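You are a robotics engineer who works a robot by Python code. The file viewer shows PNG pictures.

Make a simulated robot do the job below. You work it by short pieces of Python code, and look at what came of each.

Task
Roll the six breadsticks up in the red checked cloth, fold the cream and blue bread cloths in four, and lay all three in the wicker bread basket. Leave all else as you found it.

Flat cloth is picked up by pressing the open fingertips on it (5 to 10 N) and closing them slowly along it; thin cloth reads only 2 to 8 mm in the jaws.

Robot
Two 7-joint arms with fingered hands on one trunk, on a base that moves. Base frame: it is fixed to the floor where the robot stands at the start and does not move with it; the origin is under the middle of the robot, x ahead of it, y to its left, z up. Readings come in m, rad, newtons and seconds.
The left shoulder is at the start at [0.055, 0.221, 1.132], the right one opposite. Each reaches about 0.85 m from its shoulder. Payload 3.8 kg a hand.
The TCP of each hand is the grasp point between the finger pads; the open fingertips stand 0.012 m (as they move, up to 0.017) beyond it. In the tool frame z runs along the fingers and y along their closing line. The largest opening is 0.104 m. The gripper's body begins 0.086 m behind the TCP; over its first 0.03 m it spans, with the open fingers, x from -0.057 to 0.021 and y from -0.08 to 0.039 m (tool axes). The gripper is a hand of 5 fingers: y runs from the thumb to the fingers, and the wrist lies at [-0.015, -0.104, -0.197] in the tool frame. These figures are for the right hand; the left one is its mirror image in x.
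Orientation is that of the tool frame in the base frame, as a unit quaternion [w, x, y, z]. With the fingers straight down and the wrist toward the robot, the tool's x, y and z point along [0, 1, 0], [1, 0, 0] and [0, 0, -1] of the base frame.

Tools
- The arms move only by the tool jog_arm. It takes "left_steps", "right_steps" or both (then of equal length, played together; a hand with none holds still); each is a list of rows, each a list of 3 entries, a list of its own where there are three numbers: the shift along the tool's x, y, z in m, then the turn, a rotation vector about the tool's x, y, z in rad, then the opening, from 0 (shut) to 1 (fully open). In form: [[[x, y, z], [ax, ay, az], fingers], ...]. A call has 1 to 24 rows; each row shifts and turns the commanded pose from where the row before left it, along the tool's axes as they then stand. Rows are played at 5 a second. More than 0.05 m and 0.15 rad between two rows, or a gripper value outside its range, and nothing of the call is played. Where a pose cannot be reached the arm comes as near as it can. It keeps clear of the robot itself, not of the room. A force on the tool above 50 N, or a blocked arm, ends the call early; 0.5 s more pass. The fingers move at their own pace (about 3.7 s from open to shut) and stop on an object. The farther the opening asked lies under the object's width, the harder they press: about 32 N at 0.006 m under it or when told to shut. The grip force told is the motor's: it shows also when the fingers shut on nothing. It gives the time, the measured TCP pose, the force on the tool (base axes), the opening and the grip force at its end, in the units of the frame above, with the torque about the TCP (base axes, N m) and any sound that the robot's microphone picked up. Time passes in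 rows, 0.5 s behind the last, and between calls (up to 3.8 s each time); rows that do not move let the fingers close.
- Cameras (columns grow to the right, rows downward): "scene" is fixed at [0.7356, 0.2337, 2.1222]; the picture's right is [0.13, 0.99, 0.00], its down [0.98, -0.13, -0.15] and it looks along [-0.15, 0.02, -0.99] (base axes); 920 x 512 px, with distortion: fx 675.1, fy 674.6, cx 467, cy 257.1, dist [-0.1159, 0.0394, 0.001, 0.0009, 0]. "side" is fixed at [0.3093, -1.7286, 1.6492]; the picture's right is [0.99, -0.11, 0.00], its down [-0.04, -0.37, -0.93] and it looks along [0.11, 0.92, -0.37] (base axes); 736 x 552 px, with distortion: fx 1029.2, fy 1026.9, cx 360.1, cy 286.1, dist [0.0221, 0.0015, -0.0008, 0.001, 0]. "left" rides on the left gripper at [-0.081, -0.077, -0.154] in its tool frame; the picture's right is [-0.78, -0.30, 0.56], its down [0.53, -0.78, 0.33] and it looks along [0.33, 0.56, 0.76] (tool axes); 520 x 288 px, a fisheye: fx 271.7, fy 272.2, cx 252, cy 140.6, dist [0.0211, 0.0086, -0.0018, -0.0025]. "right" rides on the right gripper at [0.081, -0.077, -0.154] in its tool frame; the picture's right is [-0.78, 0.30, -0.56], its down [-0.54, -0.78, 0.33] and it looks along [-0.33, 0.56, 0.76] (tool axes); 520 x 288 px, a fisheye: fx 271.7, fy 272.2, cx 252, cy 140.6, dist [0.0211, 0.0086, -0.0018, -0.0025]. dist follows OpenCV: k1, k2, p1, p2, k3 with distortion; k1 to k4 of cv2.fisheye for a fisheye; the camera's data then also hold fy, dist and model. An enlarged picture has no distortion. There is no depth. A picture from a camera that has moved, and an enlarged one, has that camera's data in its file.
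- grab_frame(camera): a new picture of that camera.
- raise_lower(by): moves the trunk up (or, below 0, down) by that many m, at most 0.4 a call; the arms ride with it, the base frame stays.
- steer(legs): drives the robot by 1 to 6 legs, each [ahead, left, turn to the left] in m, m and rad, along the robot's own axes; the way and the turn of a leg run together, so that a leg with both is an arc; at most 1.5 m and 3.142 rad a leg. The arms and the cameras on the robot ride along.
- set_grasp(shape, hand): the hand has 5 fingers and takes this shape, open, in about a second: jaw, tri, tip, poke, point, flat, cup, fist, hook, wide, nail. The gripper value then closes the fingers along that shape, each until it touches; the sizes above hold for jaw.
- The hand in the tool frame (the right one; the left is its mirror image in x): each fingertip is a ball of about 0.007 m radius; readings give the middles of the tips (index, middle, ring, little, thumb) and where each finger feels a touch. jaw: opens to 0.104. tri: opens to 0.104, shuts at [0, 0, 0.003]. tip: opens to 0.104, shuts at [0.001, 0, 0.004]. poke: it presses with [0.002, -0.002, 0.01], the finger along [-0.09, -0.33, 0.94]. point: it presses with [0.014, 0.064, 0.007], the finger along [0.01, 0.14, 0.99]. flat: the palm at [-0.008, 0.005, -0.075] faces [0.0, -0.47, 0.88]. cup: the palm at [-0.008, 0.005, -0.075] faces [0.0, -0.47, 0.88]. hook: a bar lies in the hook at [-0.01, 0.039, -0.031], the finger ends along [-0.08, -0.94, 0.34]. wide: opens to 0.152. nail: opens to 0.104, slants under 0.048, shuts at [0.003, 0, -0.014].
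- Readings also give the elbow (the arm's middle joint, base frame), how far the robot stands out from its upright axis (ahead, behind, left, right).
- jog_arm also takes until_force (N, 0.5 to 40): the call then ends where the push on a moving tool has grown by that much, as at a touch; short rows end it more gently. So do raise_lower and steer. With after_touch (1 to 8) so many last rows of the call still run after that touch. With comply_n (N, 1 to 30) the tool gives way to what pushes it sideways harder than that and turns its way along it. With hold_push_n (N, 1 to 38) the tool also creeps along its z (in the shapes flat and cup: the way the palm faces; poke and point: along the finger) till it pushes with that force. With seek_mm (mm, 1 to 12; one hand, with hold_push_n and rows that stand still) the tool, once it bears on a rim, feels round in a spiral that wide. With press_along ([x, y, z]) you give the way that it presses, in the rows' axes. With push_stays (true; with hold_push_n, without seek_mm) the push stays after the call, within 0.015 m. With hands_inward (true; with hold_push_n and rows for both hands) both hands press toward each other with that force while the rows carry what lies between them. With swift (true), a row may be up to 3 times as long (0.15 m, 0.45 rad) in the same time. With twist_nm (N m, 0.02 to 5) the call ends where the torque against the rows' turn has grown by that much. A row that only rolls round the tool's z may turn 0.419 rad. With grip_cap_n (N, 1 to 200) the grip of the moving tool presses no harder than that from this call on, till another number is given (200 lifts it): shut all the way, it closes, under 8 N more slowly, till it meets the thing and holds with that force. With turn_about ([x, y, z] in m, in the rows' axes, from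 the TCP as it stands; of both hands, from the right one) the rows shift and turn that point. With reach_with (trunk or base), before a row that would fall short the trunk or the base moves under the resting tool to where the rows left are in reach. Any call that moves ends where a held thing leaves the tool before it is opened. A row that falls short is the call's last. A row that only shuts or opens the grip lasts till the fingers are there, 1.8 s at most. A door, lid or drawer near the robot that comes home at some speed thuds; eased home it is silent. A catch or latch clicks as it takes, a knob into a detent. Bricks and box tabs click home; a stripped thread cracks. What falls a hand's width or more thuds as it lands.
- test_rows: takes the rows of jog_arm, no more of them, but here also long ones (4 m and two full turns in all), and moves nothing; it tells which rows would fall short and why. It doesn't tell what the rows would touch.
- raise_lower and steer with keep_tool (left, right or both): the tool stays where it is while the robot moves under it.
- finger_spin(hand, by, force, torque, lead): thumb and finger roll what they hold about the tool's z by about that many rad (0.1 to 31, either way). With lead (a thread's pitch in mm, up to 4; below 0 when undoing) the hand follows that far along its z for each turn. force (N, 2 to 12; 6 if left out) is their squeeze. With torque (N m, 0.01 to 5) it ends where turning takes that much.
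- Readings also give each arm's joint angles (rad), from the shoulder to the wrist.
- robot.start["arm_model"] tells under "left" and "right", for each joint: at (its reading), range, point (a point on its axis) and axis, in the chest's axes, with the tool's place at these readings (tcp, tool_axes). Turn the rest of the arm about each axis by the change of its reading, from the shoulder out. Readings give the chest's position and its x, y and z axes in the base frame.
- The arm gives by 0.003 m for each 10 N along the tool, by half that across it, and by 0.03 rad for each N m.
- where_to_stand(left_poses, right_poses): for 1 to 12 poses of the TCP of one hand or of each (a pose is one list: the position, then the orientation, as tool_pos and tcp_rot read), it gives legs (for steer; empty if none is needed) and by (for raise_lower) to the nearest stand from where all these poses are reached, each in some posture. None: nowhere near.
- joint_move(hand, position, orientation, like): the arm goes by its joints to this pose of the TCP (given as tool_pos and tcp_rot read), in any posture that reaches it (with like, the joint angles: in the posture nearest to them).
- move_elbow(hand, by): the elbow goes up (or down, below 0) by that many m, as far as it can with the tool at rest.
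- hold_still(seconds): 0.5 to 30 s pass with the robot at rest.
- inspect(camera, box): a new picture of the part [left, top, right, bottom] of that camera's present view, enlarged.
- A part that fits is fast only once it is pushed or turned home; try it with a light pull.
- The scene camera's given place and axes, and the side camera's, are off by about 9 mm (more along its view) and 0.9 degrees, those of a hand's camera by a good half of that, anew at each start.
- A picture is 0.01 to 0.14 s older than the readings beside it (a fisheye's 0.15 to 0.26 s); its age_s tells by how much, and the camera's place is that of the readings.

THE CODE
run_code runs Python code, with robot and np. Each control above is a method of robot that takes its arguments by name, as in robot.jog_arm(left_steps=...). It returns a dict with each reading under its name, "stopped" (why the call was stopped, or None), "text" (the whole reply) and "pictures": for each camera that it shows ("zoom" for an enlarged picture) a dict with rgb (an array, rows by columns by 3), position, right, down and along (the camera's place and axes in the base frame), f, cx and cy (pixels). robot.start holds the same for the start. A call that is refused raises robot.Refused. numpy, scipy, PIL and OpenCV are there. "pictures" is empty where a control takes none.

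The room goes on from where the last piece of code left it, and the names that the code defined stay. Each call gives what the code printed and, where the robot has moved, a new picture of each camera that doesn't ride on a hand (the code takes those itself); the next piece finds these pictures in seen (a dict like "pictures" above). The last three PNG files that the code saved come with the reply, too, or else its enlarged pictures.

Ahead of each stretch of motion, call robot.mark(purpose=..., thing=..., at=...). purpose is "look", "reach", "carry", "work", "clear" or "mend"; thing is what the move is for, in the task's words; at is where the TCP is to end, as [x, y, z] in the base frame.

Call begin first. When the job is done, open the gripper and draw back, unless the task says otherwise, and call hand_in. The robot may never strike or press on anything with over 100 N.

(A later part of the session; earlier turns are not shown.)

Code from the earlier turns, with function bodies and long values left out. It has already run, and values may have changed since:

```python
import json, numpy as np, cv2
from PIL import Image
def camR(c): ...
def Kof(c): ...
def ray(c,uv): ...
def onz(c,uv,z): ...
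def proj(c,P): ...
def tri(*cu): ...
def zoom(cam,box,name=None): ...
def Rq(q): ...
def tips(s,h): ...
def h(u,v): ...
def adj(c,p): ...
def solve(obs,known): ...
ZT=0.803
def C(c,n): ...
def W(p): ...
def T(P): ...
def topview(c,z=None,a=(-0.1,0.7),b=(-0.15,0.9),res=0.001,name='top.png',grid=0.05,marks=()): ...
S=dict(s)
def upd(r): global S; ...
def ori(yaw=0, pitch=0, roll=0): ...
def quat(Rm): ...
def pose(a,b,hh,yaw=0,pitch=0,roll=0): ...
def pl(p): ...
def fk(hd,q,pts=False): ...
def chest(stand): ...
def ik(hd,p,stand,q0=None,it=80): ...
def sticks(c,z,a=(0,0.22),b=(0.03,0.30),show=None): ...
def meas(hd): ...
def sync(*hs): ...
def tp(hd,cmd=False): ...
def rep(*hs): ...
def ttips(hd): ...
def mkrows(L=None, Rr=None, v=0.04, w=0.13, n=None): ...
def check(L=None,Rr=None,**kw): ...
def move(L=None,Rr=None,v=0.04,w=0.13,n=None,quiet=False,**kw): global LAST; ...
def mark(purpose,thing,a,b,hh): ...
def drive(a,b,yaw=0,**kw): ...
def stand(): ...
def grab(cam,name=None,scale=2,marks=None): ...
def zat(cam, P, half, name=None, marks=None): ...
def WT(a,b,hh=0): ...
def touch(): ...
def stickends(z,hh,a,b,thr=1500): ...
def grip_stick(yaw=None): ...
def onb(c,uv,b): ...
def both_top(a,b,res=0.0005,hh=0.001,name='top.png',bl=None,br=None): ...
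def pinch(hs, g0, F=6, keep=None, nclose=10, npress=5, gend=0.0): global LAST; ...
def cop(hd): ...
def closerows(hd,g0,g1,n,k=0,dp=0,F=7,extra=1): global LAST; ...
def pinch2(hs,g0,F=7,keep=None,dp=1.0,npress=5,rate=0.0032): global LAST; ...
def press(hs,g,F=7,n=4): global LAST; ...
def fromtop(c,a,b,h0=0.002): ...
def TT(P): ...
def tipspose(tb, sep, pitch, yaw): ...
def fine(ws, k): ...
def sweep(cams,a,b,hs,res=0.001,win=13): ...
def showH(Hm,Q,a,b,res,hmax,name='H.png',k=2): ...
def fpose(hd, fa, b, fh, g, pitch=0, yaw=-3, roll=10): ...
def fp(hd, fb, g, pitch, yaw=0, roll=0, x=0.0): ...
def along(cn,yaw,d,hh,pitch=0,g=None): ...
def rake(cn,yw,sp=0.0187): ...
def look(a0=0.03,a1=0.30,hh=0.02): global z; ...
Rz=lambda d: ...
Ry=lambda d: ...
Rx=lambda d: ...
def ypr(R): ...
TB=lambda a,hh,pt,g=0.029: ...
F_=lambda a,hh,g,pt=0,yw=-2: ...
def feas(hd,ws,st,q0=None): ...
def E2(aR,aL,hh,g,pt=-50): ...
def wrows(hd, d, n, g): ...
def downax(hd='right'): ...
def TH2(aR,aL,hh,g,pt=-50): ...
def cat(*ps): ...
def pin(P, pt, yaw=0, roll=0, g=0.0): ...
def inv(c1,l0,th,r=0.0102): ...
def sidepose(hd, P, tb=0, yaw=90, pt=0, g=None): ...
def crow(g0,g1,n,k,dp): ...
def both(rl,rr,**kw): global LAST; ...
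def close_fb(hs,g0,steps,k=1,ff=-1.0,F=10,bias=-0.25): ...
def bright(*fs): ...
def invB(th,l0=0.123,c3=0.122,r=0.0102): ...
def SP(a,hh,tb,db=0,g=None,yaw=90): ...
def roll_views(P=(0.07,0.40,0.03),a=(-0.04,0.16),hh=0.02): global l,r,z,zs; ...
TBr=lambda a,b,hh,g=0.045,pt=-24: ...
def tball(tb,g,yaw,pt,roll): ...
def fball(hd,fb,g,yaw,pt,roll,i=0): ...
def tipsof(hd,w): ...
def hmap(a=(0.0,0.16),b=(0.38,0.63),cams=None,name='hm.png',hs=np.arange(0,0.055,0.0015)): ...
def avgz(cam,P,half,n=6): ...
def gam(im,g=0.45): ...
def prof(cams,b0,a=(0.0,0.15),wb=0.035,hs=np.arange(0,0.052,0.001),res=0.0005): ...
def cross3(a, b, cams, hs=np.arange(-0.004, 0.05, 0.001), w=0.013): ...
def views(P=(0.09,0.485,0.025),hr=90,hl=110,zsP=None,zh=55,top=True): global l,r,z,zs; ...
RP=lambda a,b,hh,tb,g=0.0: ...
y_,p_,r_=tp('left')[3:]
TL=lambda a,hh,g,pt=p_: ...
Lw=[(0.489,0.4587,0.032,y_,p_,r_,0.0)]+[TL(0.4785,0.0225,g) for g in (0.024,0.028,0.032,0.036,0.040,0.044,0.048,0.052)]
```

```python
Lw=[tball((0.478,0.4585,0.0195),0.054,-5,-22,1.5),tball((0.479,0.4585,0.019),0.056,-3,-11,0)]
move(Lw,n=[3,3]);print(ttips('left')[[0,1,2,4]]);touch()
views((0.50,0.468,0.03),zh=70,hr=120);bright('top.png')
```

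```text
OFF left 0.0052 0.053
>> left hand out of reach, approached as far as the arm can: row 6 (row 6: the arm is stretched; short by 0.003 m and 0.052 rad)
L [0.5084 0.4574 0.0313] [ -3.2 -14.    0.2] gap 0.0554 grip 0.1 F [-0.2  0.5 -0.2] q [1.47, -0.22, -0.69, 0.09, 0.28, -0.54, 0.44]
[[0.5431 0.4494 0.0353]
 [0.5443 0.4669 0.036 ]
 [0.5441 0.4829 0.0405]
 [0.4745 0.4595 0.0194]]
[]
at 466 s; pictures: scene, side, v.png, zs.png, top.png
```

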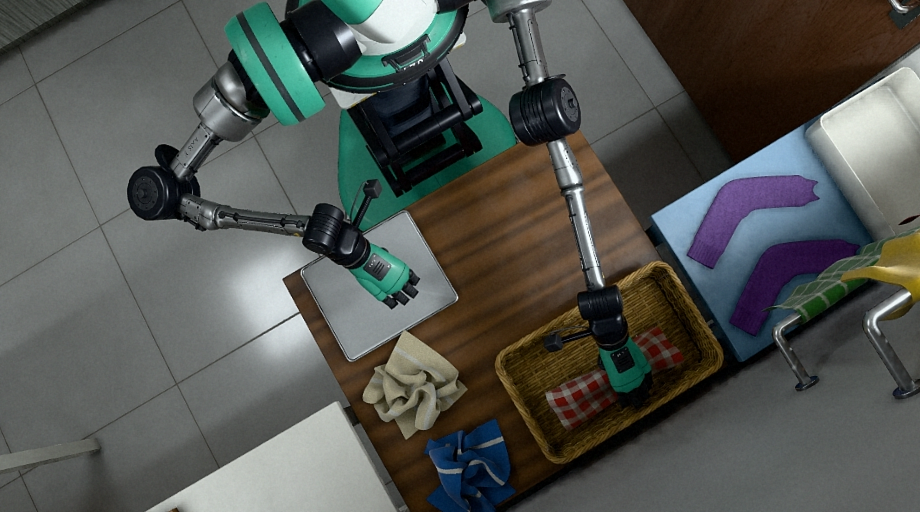

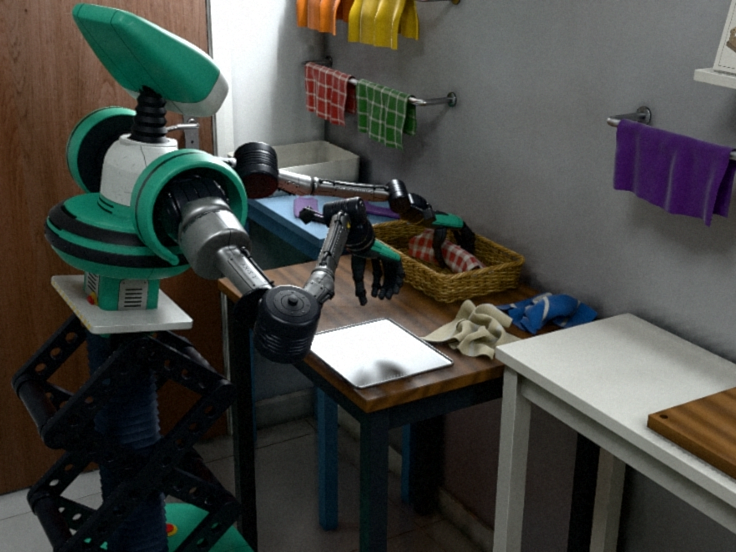

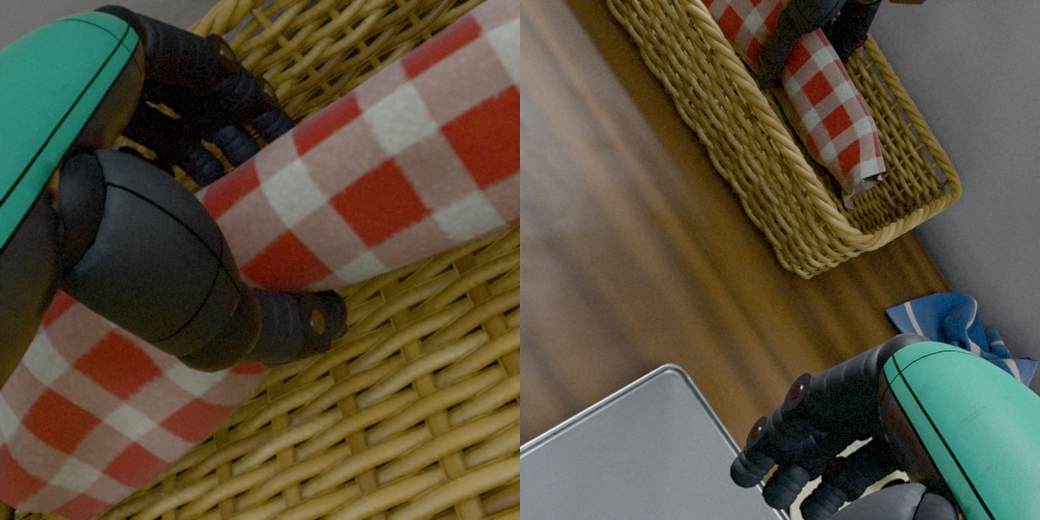

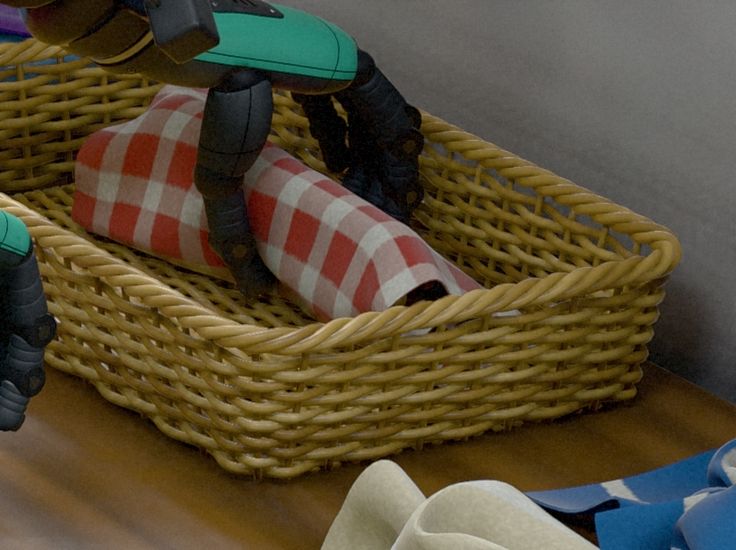

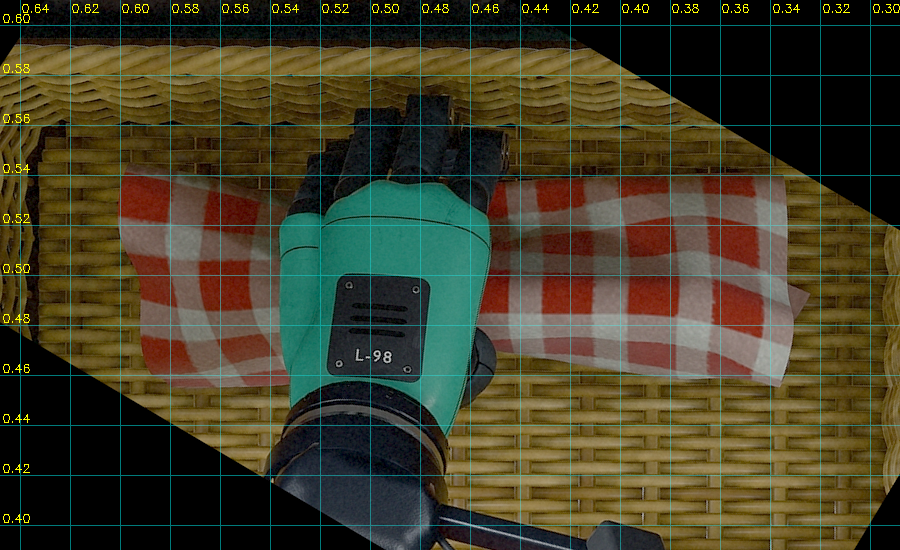

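```python
Lw=[tball((0.468,0.4595,0.020),0.064,-3,-16,0),tball((0.458,0.4595,0.021),0.072,-3,-18,0),tball((0.450,0.4595,0.024),0.078,-3,-19,0),tball((0.44,0.46,0.07),0.078,-3,-20,0),(0.40,0.50,0.15,-3,-15,0,0.05)]
check(Lw,n=[2,2,2,3,3]);move(Lw,n=[2,2,2,3,3]);sync()
views((0.50,0.468,0.03),zh=70,hr=120,hl=170);bright('top.png')
```

```text
12 rows: every row is in reach
left 
L [0.3993 0.5003 0.1503] [ -3.3 -15.5   0.2] gap 0.0512 grip 1.2 F [ 0.2  0.1 -0.1] q [1.17, 0.41, -0.84, 1.52, 0.39, -1.27, 0.71]
at 469 s; pictures: scene, side, v.png, zs.png, top.png
```

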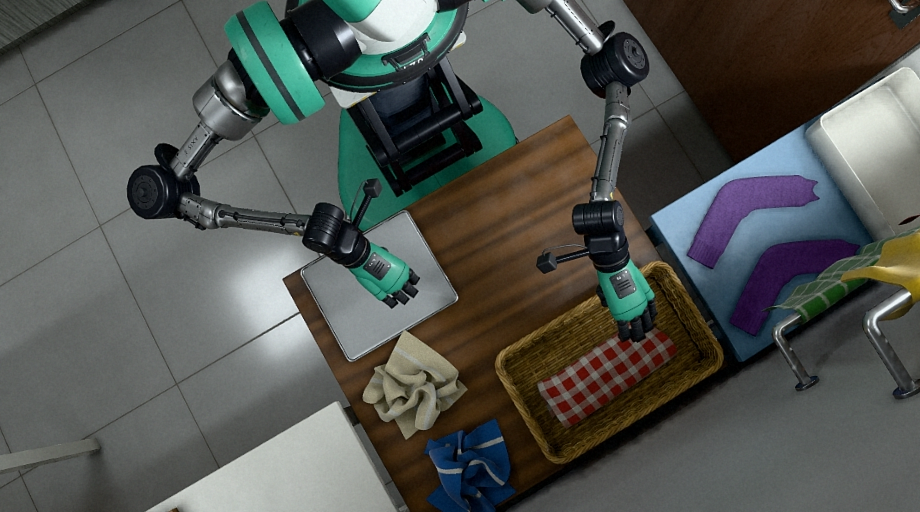

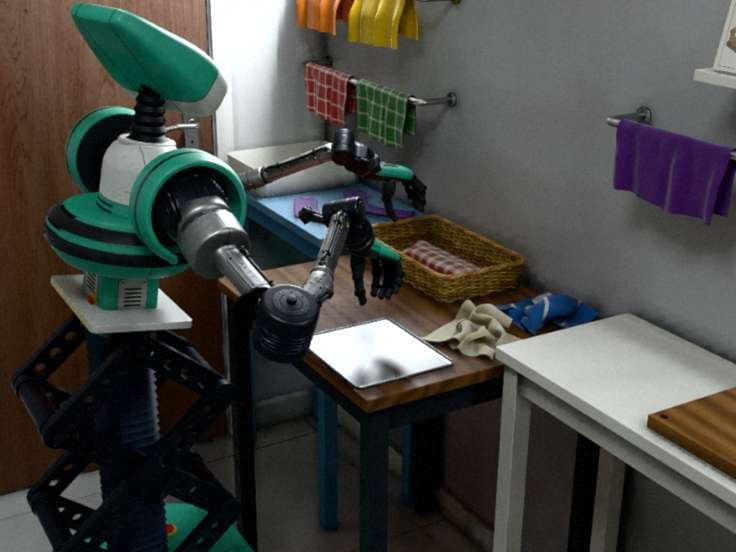

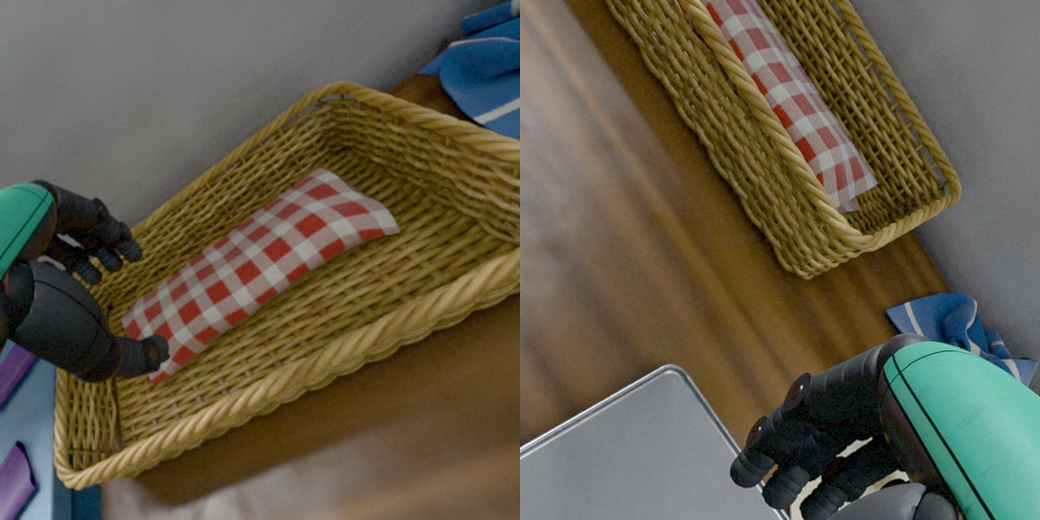

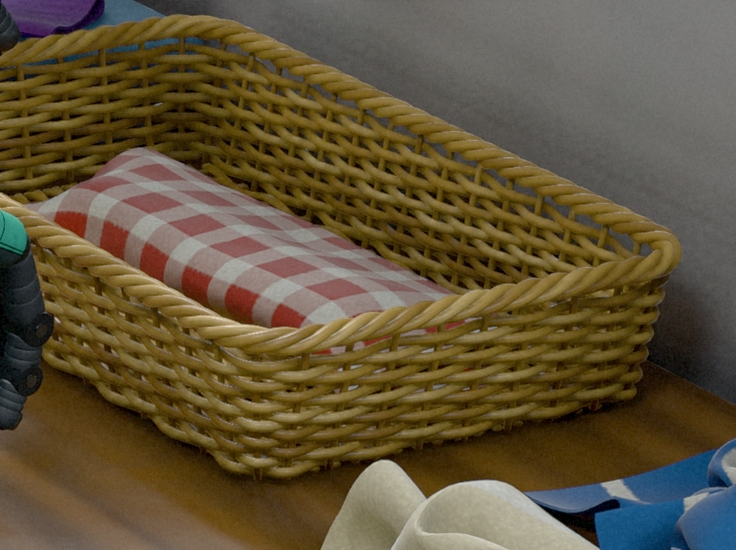

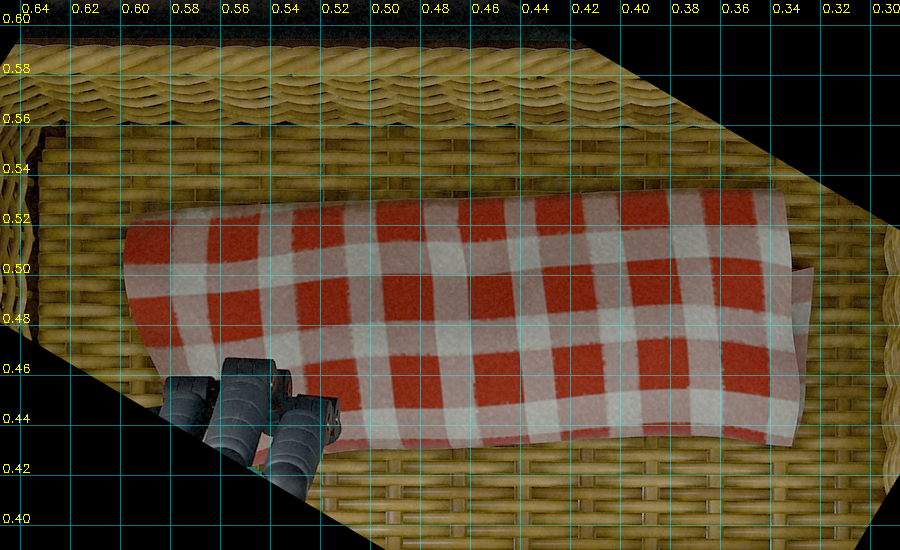

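```python
cs=avgz('scene',WT(0.48,0.46,0.02),105,4);cl=avgz('left',WT(0.48,0.46,0.02),110,4);cd=avgz('side',WT(0.48,0.46,0.02),55,4)
for c_ in (cs,cl,cd): c_['rgb']=gam(c_['rgb'],0.6)
for b_,row in ((0.538,(0.44,0.474,0.505)),(0.503,(0.442,0.475,0.506)),(0.468,(0.442,0.476,0.507)),(0.435,(0.444,0.477,0.509)),(0.40,(0.447,0.479,0.512)),(0.367,(0.447,0.481,0.514))):
    print(b_,[(a_,[(float(x),float(y)) for x,y in cross3(a_,b_,[cs,cl,cd],hs=np.arange(0.012,0.06,0.001),w=0.011)]) for a_ in row])
topview(cs,ZT+0.025,(0.40,0.57),(0.30,0.63),0.0003,'top.png',0.02)
Image.fromarray(cl['rgb']).save('left.png');Image.fromarray(cd['rgb']).save('zs.png')
```

```text
0.538 [(0.44, [(0.045, 0.23), (0.017, 0.47)]), (0.474, [(0.035, 0.54), (0.022, 0.59)]), (0.505, [(0.029, 0.82), (0.032, 0.62)])]
0.503 [(0.442, [(0.037, 0.81), (0.04, 0.81)]), (0.475, [(0.036, 0.87), (0.039, 0.57)]), (0.506, [(0.027, 0.84), (0.031, 0.48)])]
0.468 [(0.442, [(0.035, 0.81), (0.04, 0.78)]), (0.476, [(0.036, 0.86), (0.039, 0.61)]), (0.507, [(0.025, 0.89), (0.029, 0.7)])]
0.435 [(0.444, [(0.035, 0.82), (0.039, 0.73)]), (0.477, [(0.035, 0.87), (0.038, 0.51)]), (0.509, [(0.025, 0.9), (0.018, 0.58)])]
0.4 [(0.447, [(0.035, 0.8), (0.039, 0.65)]), (0.479, [(0.035, 0.9), (0.039, 0.53)]), (0.512, [(0.025, 0.89), (0.03, 0.57)])]
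0.367 [(0.447, [(0.031, 0.77), (0.057, 0.64)]), (0.481, [(0.031, 0.8), (0.036, 0.54)]), (0.514, [(0.025, 0.88), (0.023, 0.61)])]
at 469 s; pictures: top.png, left.png, zs.png
```

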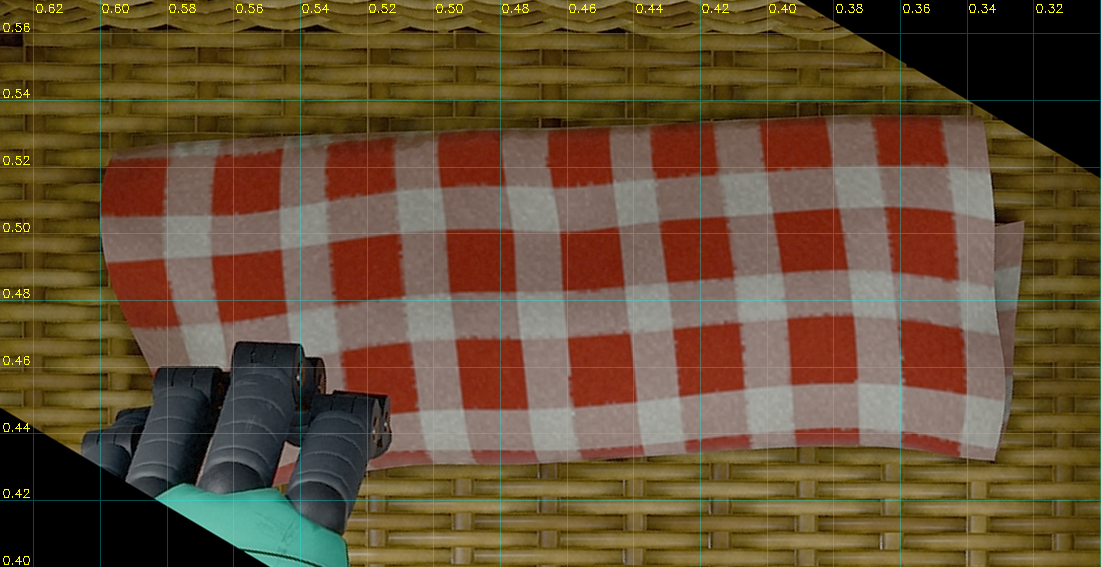

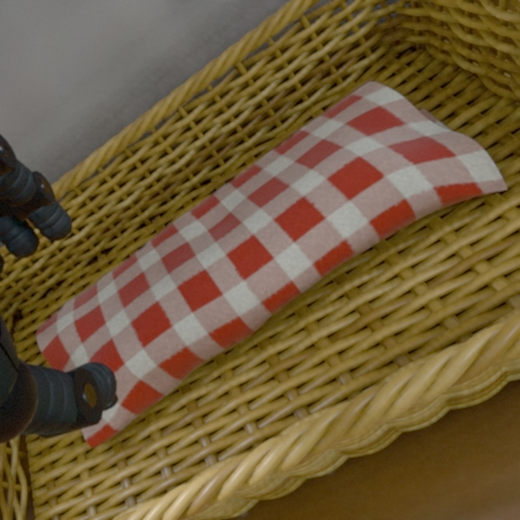

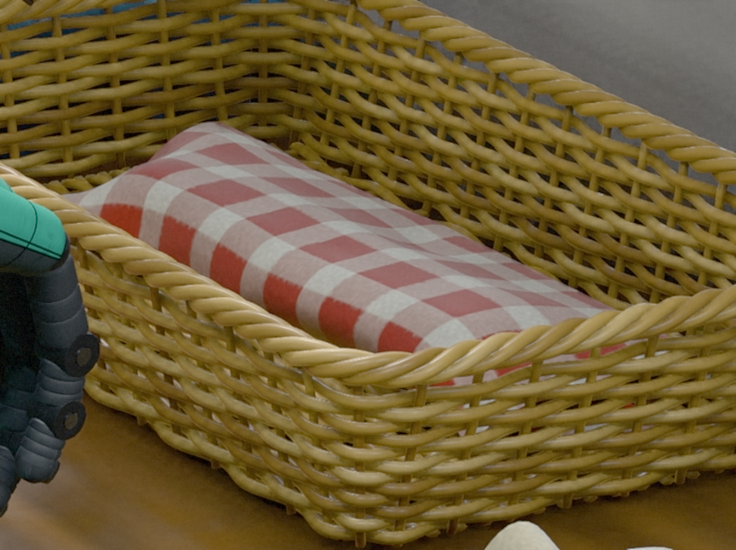

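```python
cs=avgz('scene',WT(0.31,0.12,0.02),105,4);cs['rgb']=gam(cs['rgb'],0.75)
topview(cs,ZT+0.01,(0.18,0.43),(-0.01,0.25),0.0003,'top.png',0.02)
cd=avgz('side',WT(0.31,0.12,0.02),60,4);cd['rgb']=gam(cd['rgb'],0.75);Image.fromarray(cd['rgb']).save('zs.png')
cr=grab('right');Image.fromarray(gam(cr['rgb'],.75)).resize((1040,576),Image.BICUBIC).save('right.png')
```

```text
at 469 s; pictures: top.png, zs.png, right.png
```

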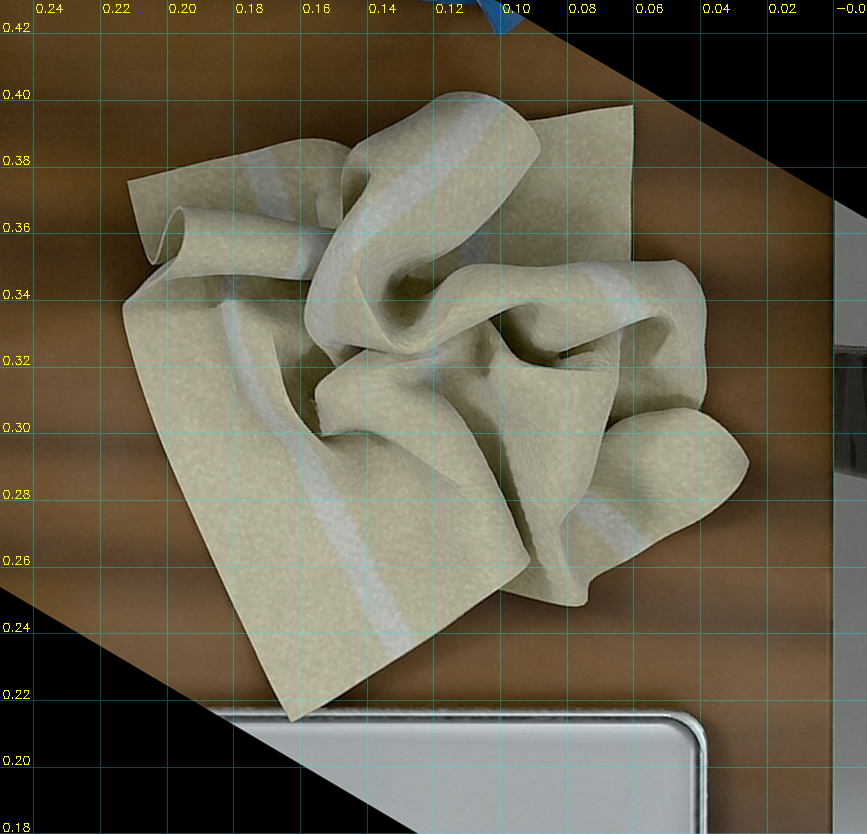

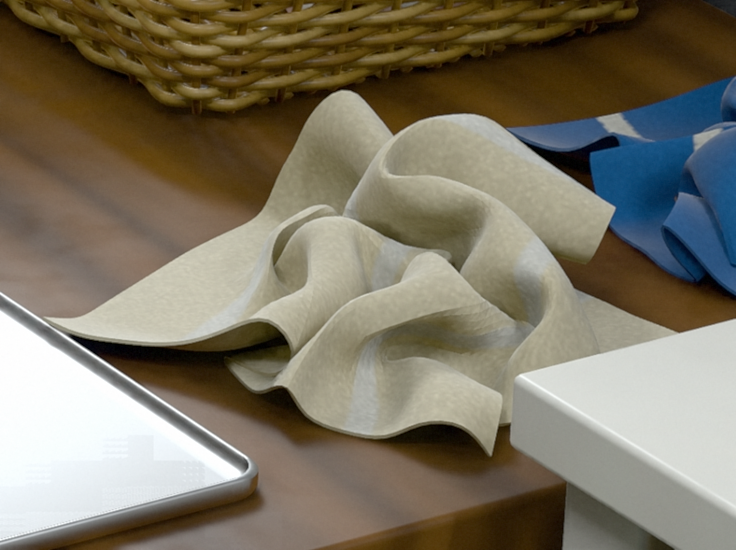

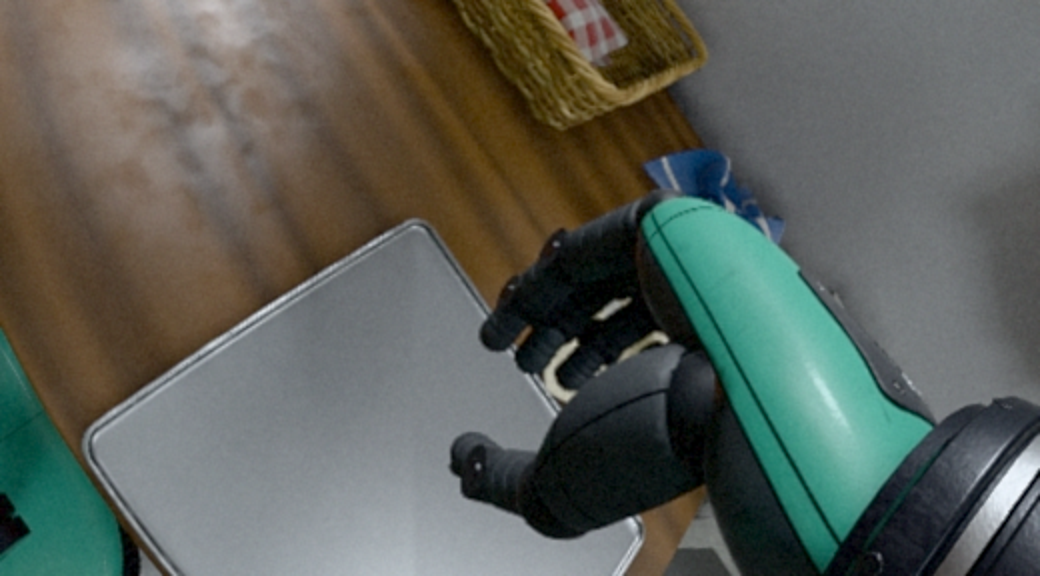

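```python
mark('reach','cream bread cloth',0.26,0.148,0.012)
g0=0.038
P_=tball((0.237,0.159,0.022),g0,-25,0,0);print(tipsof('left',P_).round(3))
Lw=[(0.31,0.36,0.15,-15,-8,0,g0),(0.265,0.19,0.085,-25,-1,0),P_]
Rw=[(0.10,0.06,0.115,10,0,0),(0.08,-0.06,0.12,0,0,0),(0.08,-0.07,0.12,0,0,0)]
check(Lw,Rw,n=[5,5,3])
```

```text
[[0.282 0.132 0.021]
 [0.289 0.147 0.021]
 [0.297 0.162 0.025]
 [0.304 0.174 0.039]
 [0.236 0.159 0.022]]
13 rows: every row is in reach
left
at 469 s; pictures: scene, side
```

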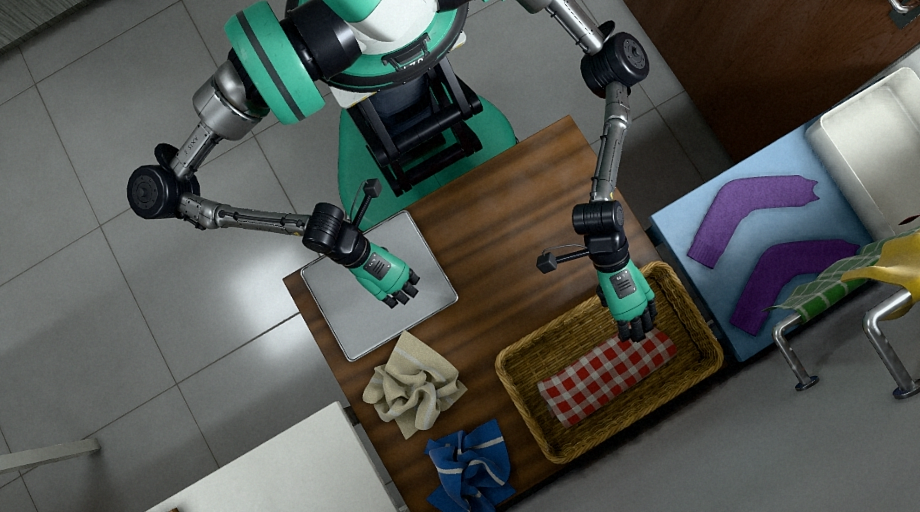

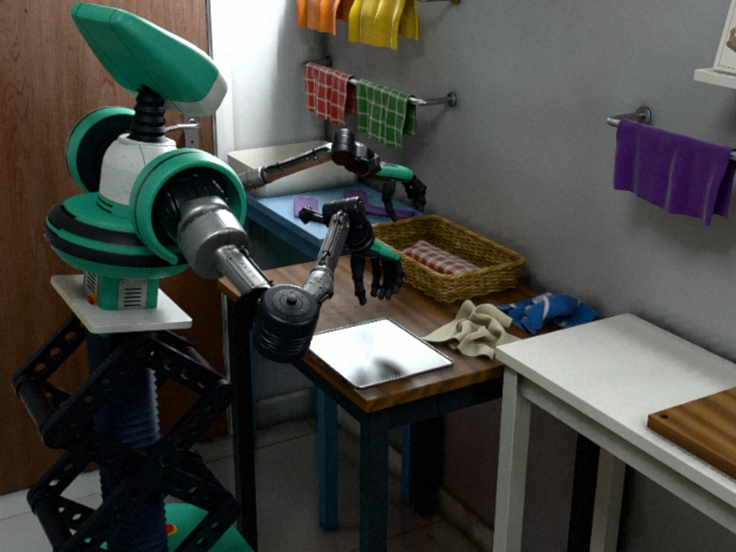

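```python
move(Lw,Rw,n=[5,5,3],grip_cap_n=200);print(ttips('left'))
def lv(hd,P,half=90,name=None,g=.7):
    c=zat(hd,WT(*P),half);Image.fromarray(gam(c['rgb'],g)).save(name or hd+'.png');return c
l=lv('left',(0.26,0.15,0.01),100)
zs=lv('side',(0.27,0.14,0.02),55,'zs.png')
topview(l,ZT+0.004,(0.19,0.35),(0.07,0.23),0.00025,'top.png',0.02,marks=ttips('left')[:,:2])
```

```text
L [0.2607 0.1475 0.0263] [-24.8   0.5  -0.2] gap 0.0382 grip 0.0 F [-0.3  0.3  0.2] q [1.45, -0.39, -1.53, 0.77, 0.8, -1.04, 0.88]
R [ 0.0806 -0.0708  0.1199] [ 0.1  0.2 -0.1] gap 0.0315 grip 0.1 F [ 0.1 -0.2 -0.4] q [-0.37, 0.81, 0.95, 2.16, 1.16, -1.47, -0.07]
[[0.2816 0.1314 0.0212]
 [0.2885 0.1464 0.022 ]
 [0.2965 0.1613 0.0257]
 [0.3039 0.1743 0.0377]
 [0.2369 0.1587 0.0234]]
at 472 s; pictures: scene, side, left.png, zs.png, top.png
```

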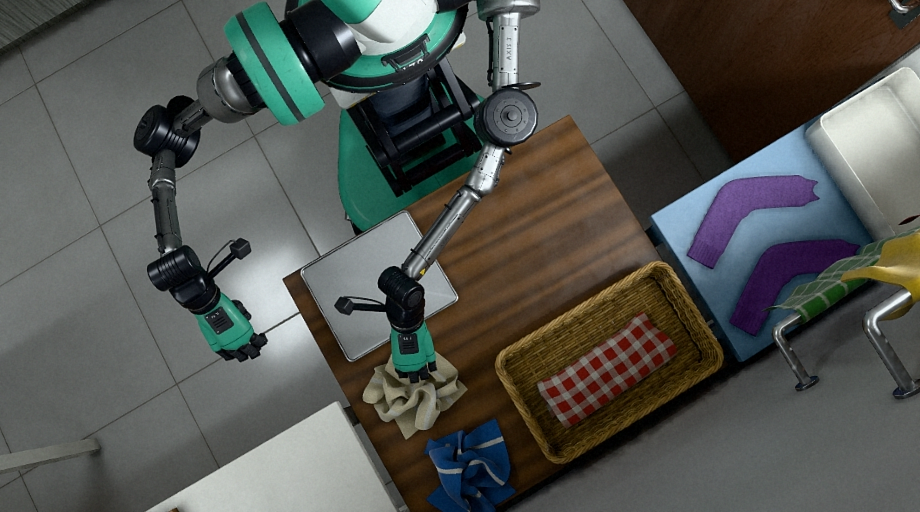

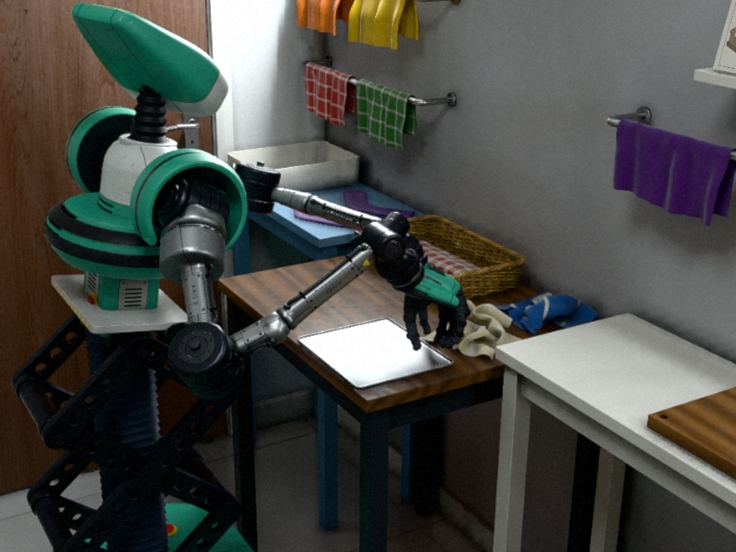

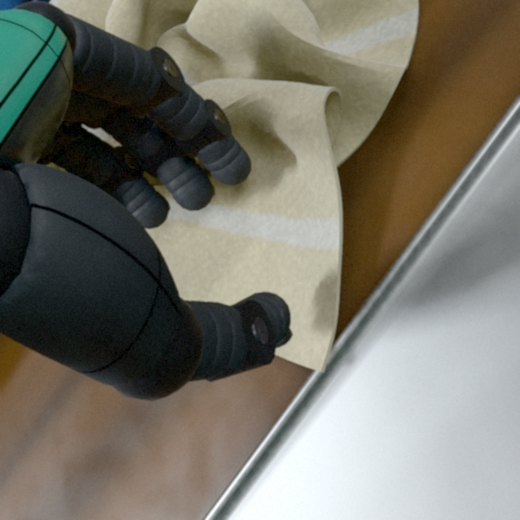

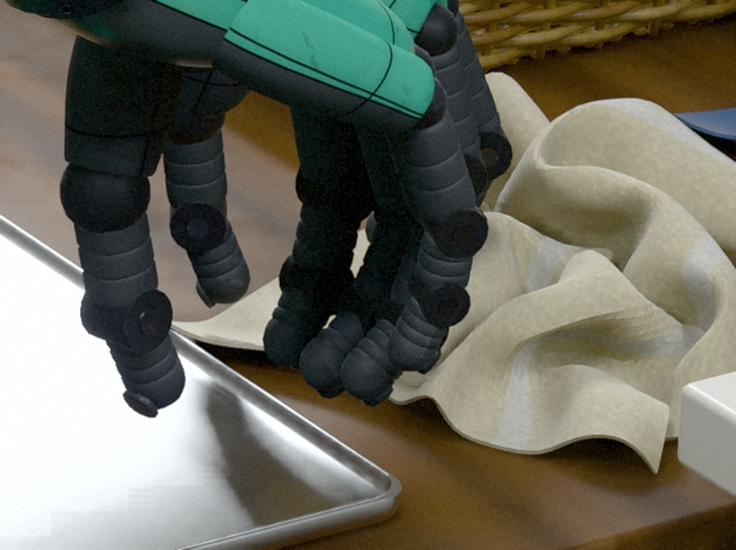

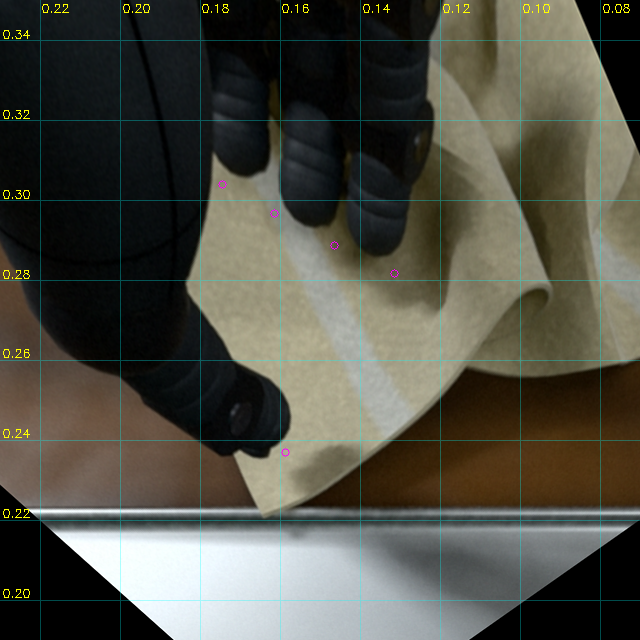

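```python
move([tball((0.238,0.158,0.011),g0,-25,0,0)],n=[2],quiet=True)
press(['left'],g0,F=8,n=4)
close_fb(['left'],g0,[0.032,0.026,0.020,0.014,0.008,0.0],F=8)
l=lv('left',(0.26,0.15,0.01),100)
```

```text
L [0.262  0.1465 0.0135] [-24.7  -0.2  -0.2] gap 0.0374 grip 0.1 F [1.3 1.4 8.9] q [1.42, -0.41, -1.54, 0.73, 0.78, -1.0, 0.89]
[-0.0095  0.0227  0.0001] [[-0.0058, 0.0257, 0.0049], [0.0107, 0.0257, 0.0041], [0.0276, 0.0267, 0.0003], [0.0424, 0.0278, -0.0118], [-0.0007, -0.0267, 0.0026]]
[]
L [0.2642 0.1449 0.0105] [-24.8  -1.7  -0.4] gap 0.0226 grip 11.8 F [0.3 1.1 5.1] q [1.42, -0.39, -1.55, 0.75, 0.75, -0.98, 0.92]
[]
[array([-0.0018,  0.004 ,  0.0001])]
L [0.2673 0.1432 0.0131] [-24.9  -3.6  -0.4] gap 0.0224 grip 0.2 F [ 1.9 -1.   9.2] q [1.42, -0.38, -1.56, 0.77, 0.72, -0.97, 0.95]
[]
[array([-0.0034, -0.0042, -0.0002])]
L [0.2696 0.1426 0.0106] [-25.1  -4.4  -0.2] gap 0.0182 grip 15.7 F [-0.4  0.8  2.9] q [1.41, -0.38, -1.57, 0.78, 0.7, -0.95, 0.96]
[]
[array([-0.0202,  0.0145,  0.0012])]
L [0.2719 0.1415 0.0111] [-25.2  -6.7  -0.5] gap 0.0127 grip 4.0 F [-0.8  0.6  7. ] q [1.41, -0.37, -1.58, 0.8, 0.66, -0.93, 1.0]
[]
[array([-0.0099,  0.0032,  0.0005])]
L [0.2749 0.1404 0.0108] [-24.8  -8.1  -0.2] gap 0.0091 grip 16.2 F [-1.1  2.   5.9] q [1.4, -0.37, -1.59, 0.81, 0.62, -0.92, 1.04]
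[]
[array([-0.0182,  0.014 ,  0.0021])]
STOPPED stopped in row 1 (left hand): the held thing left the tool; the commanded pose is now the measured one
L [0.2786 0.1378 0.0126] [-25.  -10.9  -0.5] gap 0.0 grip 0.1 F [-0.9  0.9  8. ] q [1.4, -0.35, -1.61, 0.83, 0.56, -0.89, 1.09]
[]
[array([-0.0034,  0.0099,  0.0019])]
at 479 s; pictures: scene, side, left.png
```

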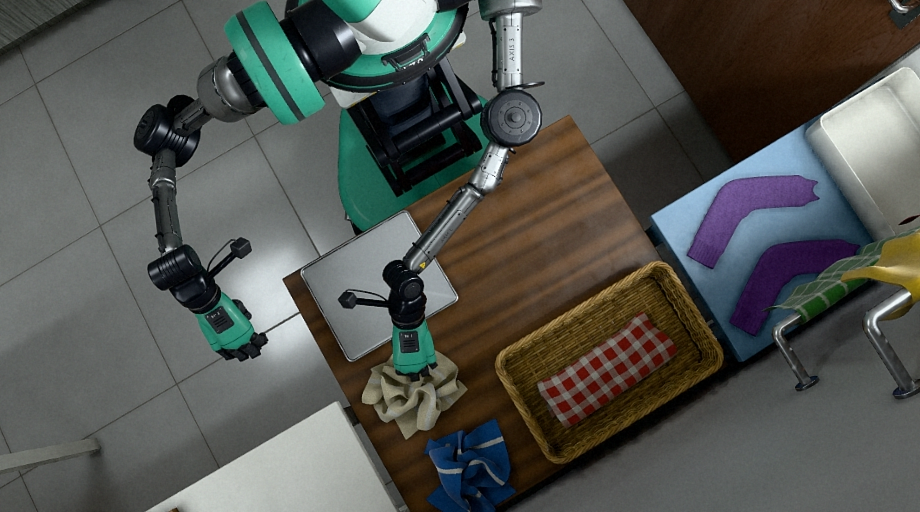

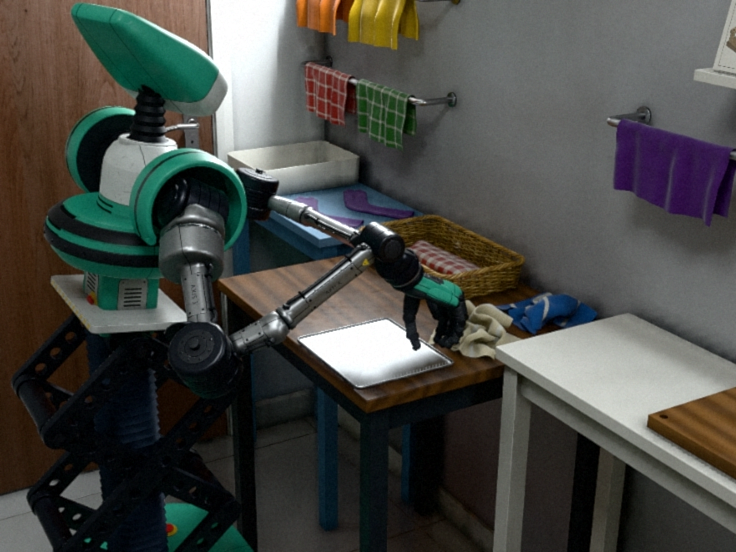

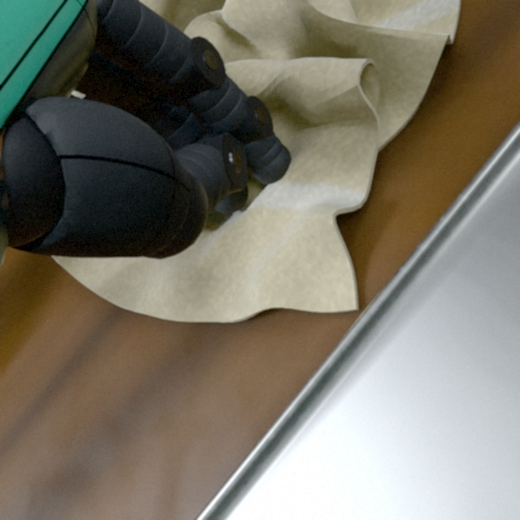

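```python
mark('mend','cream bread cloth',0.262,0.147,0.012)
g0=0.036
move([(0.276,0.139,0.022,-25,-9,0,g0),tball((0.244,0.158,0.016),g0,-25,-4,0),tball((0.244,0.158,0.009),g0,-25,-4,0)],n=[2,4,2],quiet=True)
press(['left'],g0,F=8,n=3)
l=lv('left',(0.26,0.15,0.01),100)
```

```text
L [0.2664 0.1482 0.0151] [-25.1  -3.9   0.2] gap 0.0346 grip 0.0 F [0.6 0.8 9.5] q [1.41, -0.36, -1.55, 0.82, 0.7, -0.99, 0.96]
[ 0.0001 -0.0263 -0.0018] [[-0.0062, 0.0257, 0.0041], [0.0107, 0.0242, 0.0041], [0.0268, 0.025, -0.0003], [0.042, 0.0272, -0.0118], [0.0006, -0.0248, 0.0033]]
[]
at 481 s; pictures: scene, side, left.png
```

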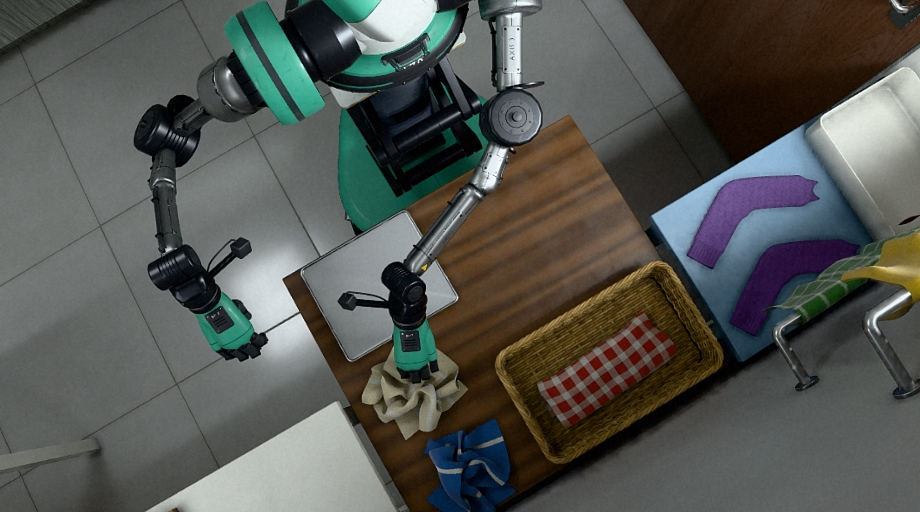

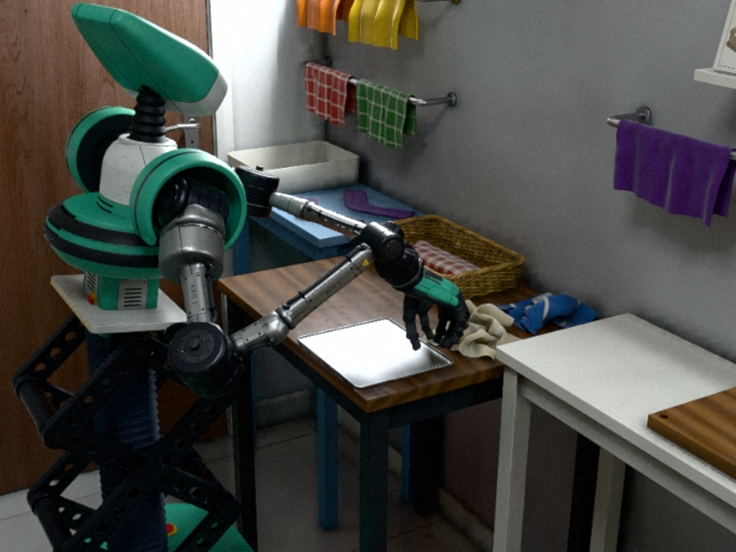

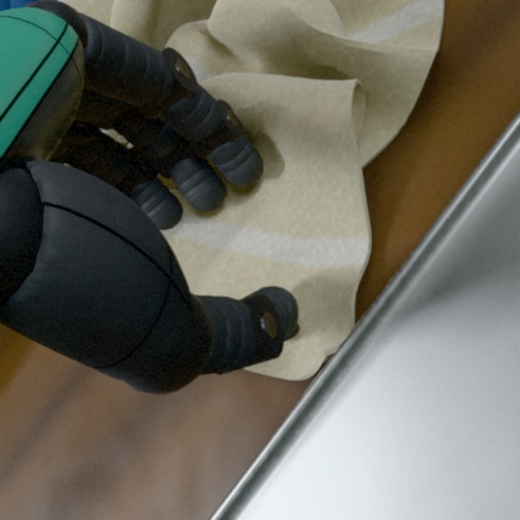

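```python
def level(hd,g,F=8,target=-0.2,tol=0.4,step=1.5,nmax=5):
    Lh=g/2+0.008
    for i in range(nmax):
        e=cop(hd)[1]/Lh-target
        if abs(e)<tol: break
        dp=-np.clip(e,-1,1)*step
        rows=[[[0,0,0],[np.radians(dp),0,0],g/0.104],[[0,0,0],[0,0,0],g/0.104]]
        both(rows if hd=='left' else None,rows if hd=='right' else None,hold_push_n=F)
level('left',g0,step=2.0);print(ttips('left'))
```

```text
L [0.2674 0.1483 0.0139] [-25.1  -1.9  -0.2] gap 0.0364 grip 0.0 F [1.6 0.9 5.9] q [1.41, -0.38, -1.53, 0.77, 0.74, -0.99, 0.91]
[]
[array([-0.0078, -0.0285, -0.0009])]
L [0.2675 0.1484 0.0136] [-25.   -0.4  -0.2] gap 0.0356 grip 0.2 F [1.5 0.2 7. ] q [1.42, -0.41, -1.52, 0.72, 0.77, -1.0, 0.86]
[]
[array([-0.0044, -0.0041, -0.    ])]
[[0.2882 0.1319 0.0097]
 [0.294  0.1478 0.0096]
 [0.3015 0.1621 0.014 ]
 [0.3099 0.175  0.0254]
 [0.2446 0.1586 0.0109]]
at 483 s; pictures: scene, side
```

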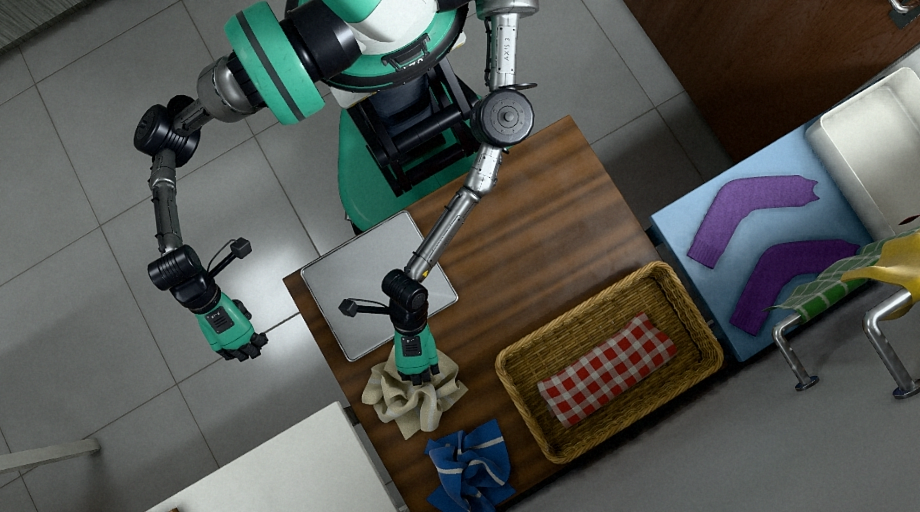

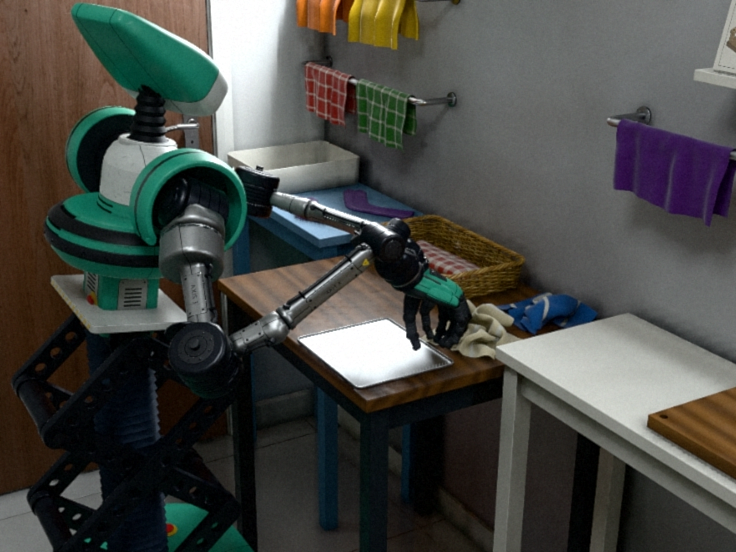

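```python
close_fb(['left'],g0,[0.030,0.024,0.018],F=9,ff=-0.7)
print(S['left_fingertips'])
l=lv('left',(0.27,0.145,0.01),70)
```

```text
L [0.2698 0.147  0.0106] [-25.   -1.4  -0.2] gap 0.0234 grip 10.9 F [-0.7  0.6  2.5] q [1.41, -0.41, -1.52, 0.72, 0.75, -0.98, 0.88]
[]
[array([-0.0189,  0.0326,  0.0009])]
L [0.2727 0.1454 0.0125] [-25.1  -3.4   0.1] gap 0.0221 grip 0.0 F [ 1.4 -0.4  9.4] q [1.41, -0.4, -1.54, 0.73, 0.72, -0.96, 0.91]
['left_touch: [-, -, -, -, [-0.0039, -0.0149, 0.0107]]']
[array([-0.0066, -0.0061, -0.0004])]
L [0.2753 0.1445 0.0106] [-25.1  -4.1  -0.2] gap 0.0153 grip 11.9 F [-0.4  1.5  5.2] q [1.4, -0.4, -1.54, 0.74, 0.7, -0.94, 0.92]
[]
[array([-0.0108,  0.0196,  0.0014])]
[[-0.006, 0.011, 0.0017], [0.0108, 0.0095, 0.0011], [0.027, 0.0129, 0.0008], [0.0428, 0.015, -0.0117], [-0.0011, -0.002, -0.002]]
at 485 s; pictures: scene, side, left.png
```

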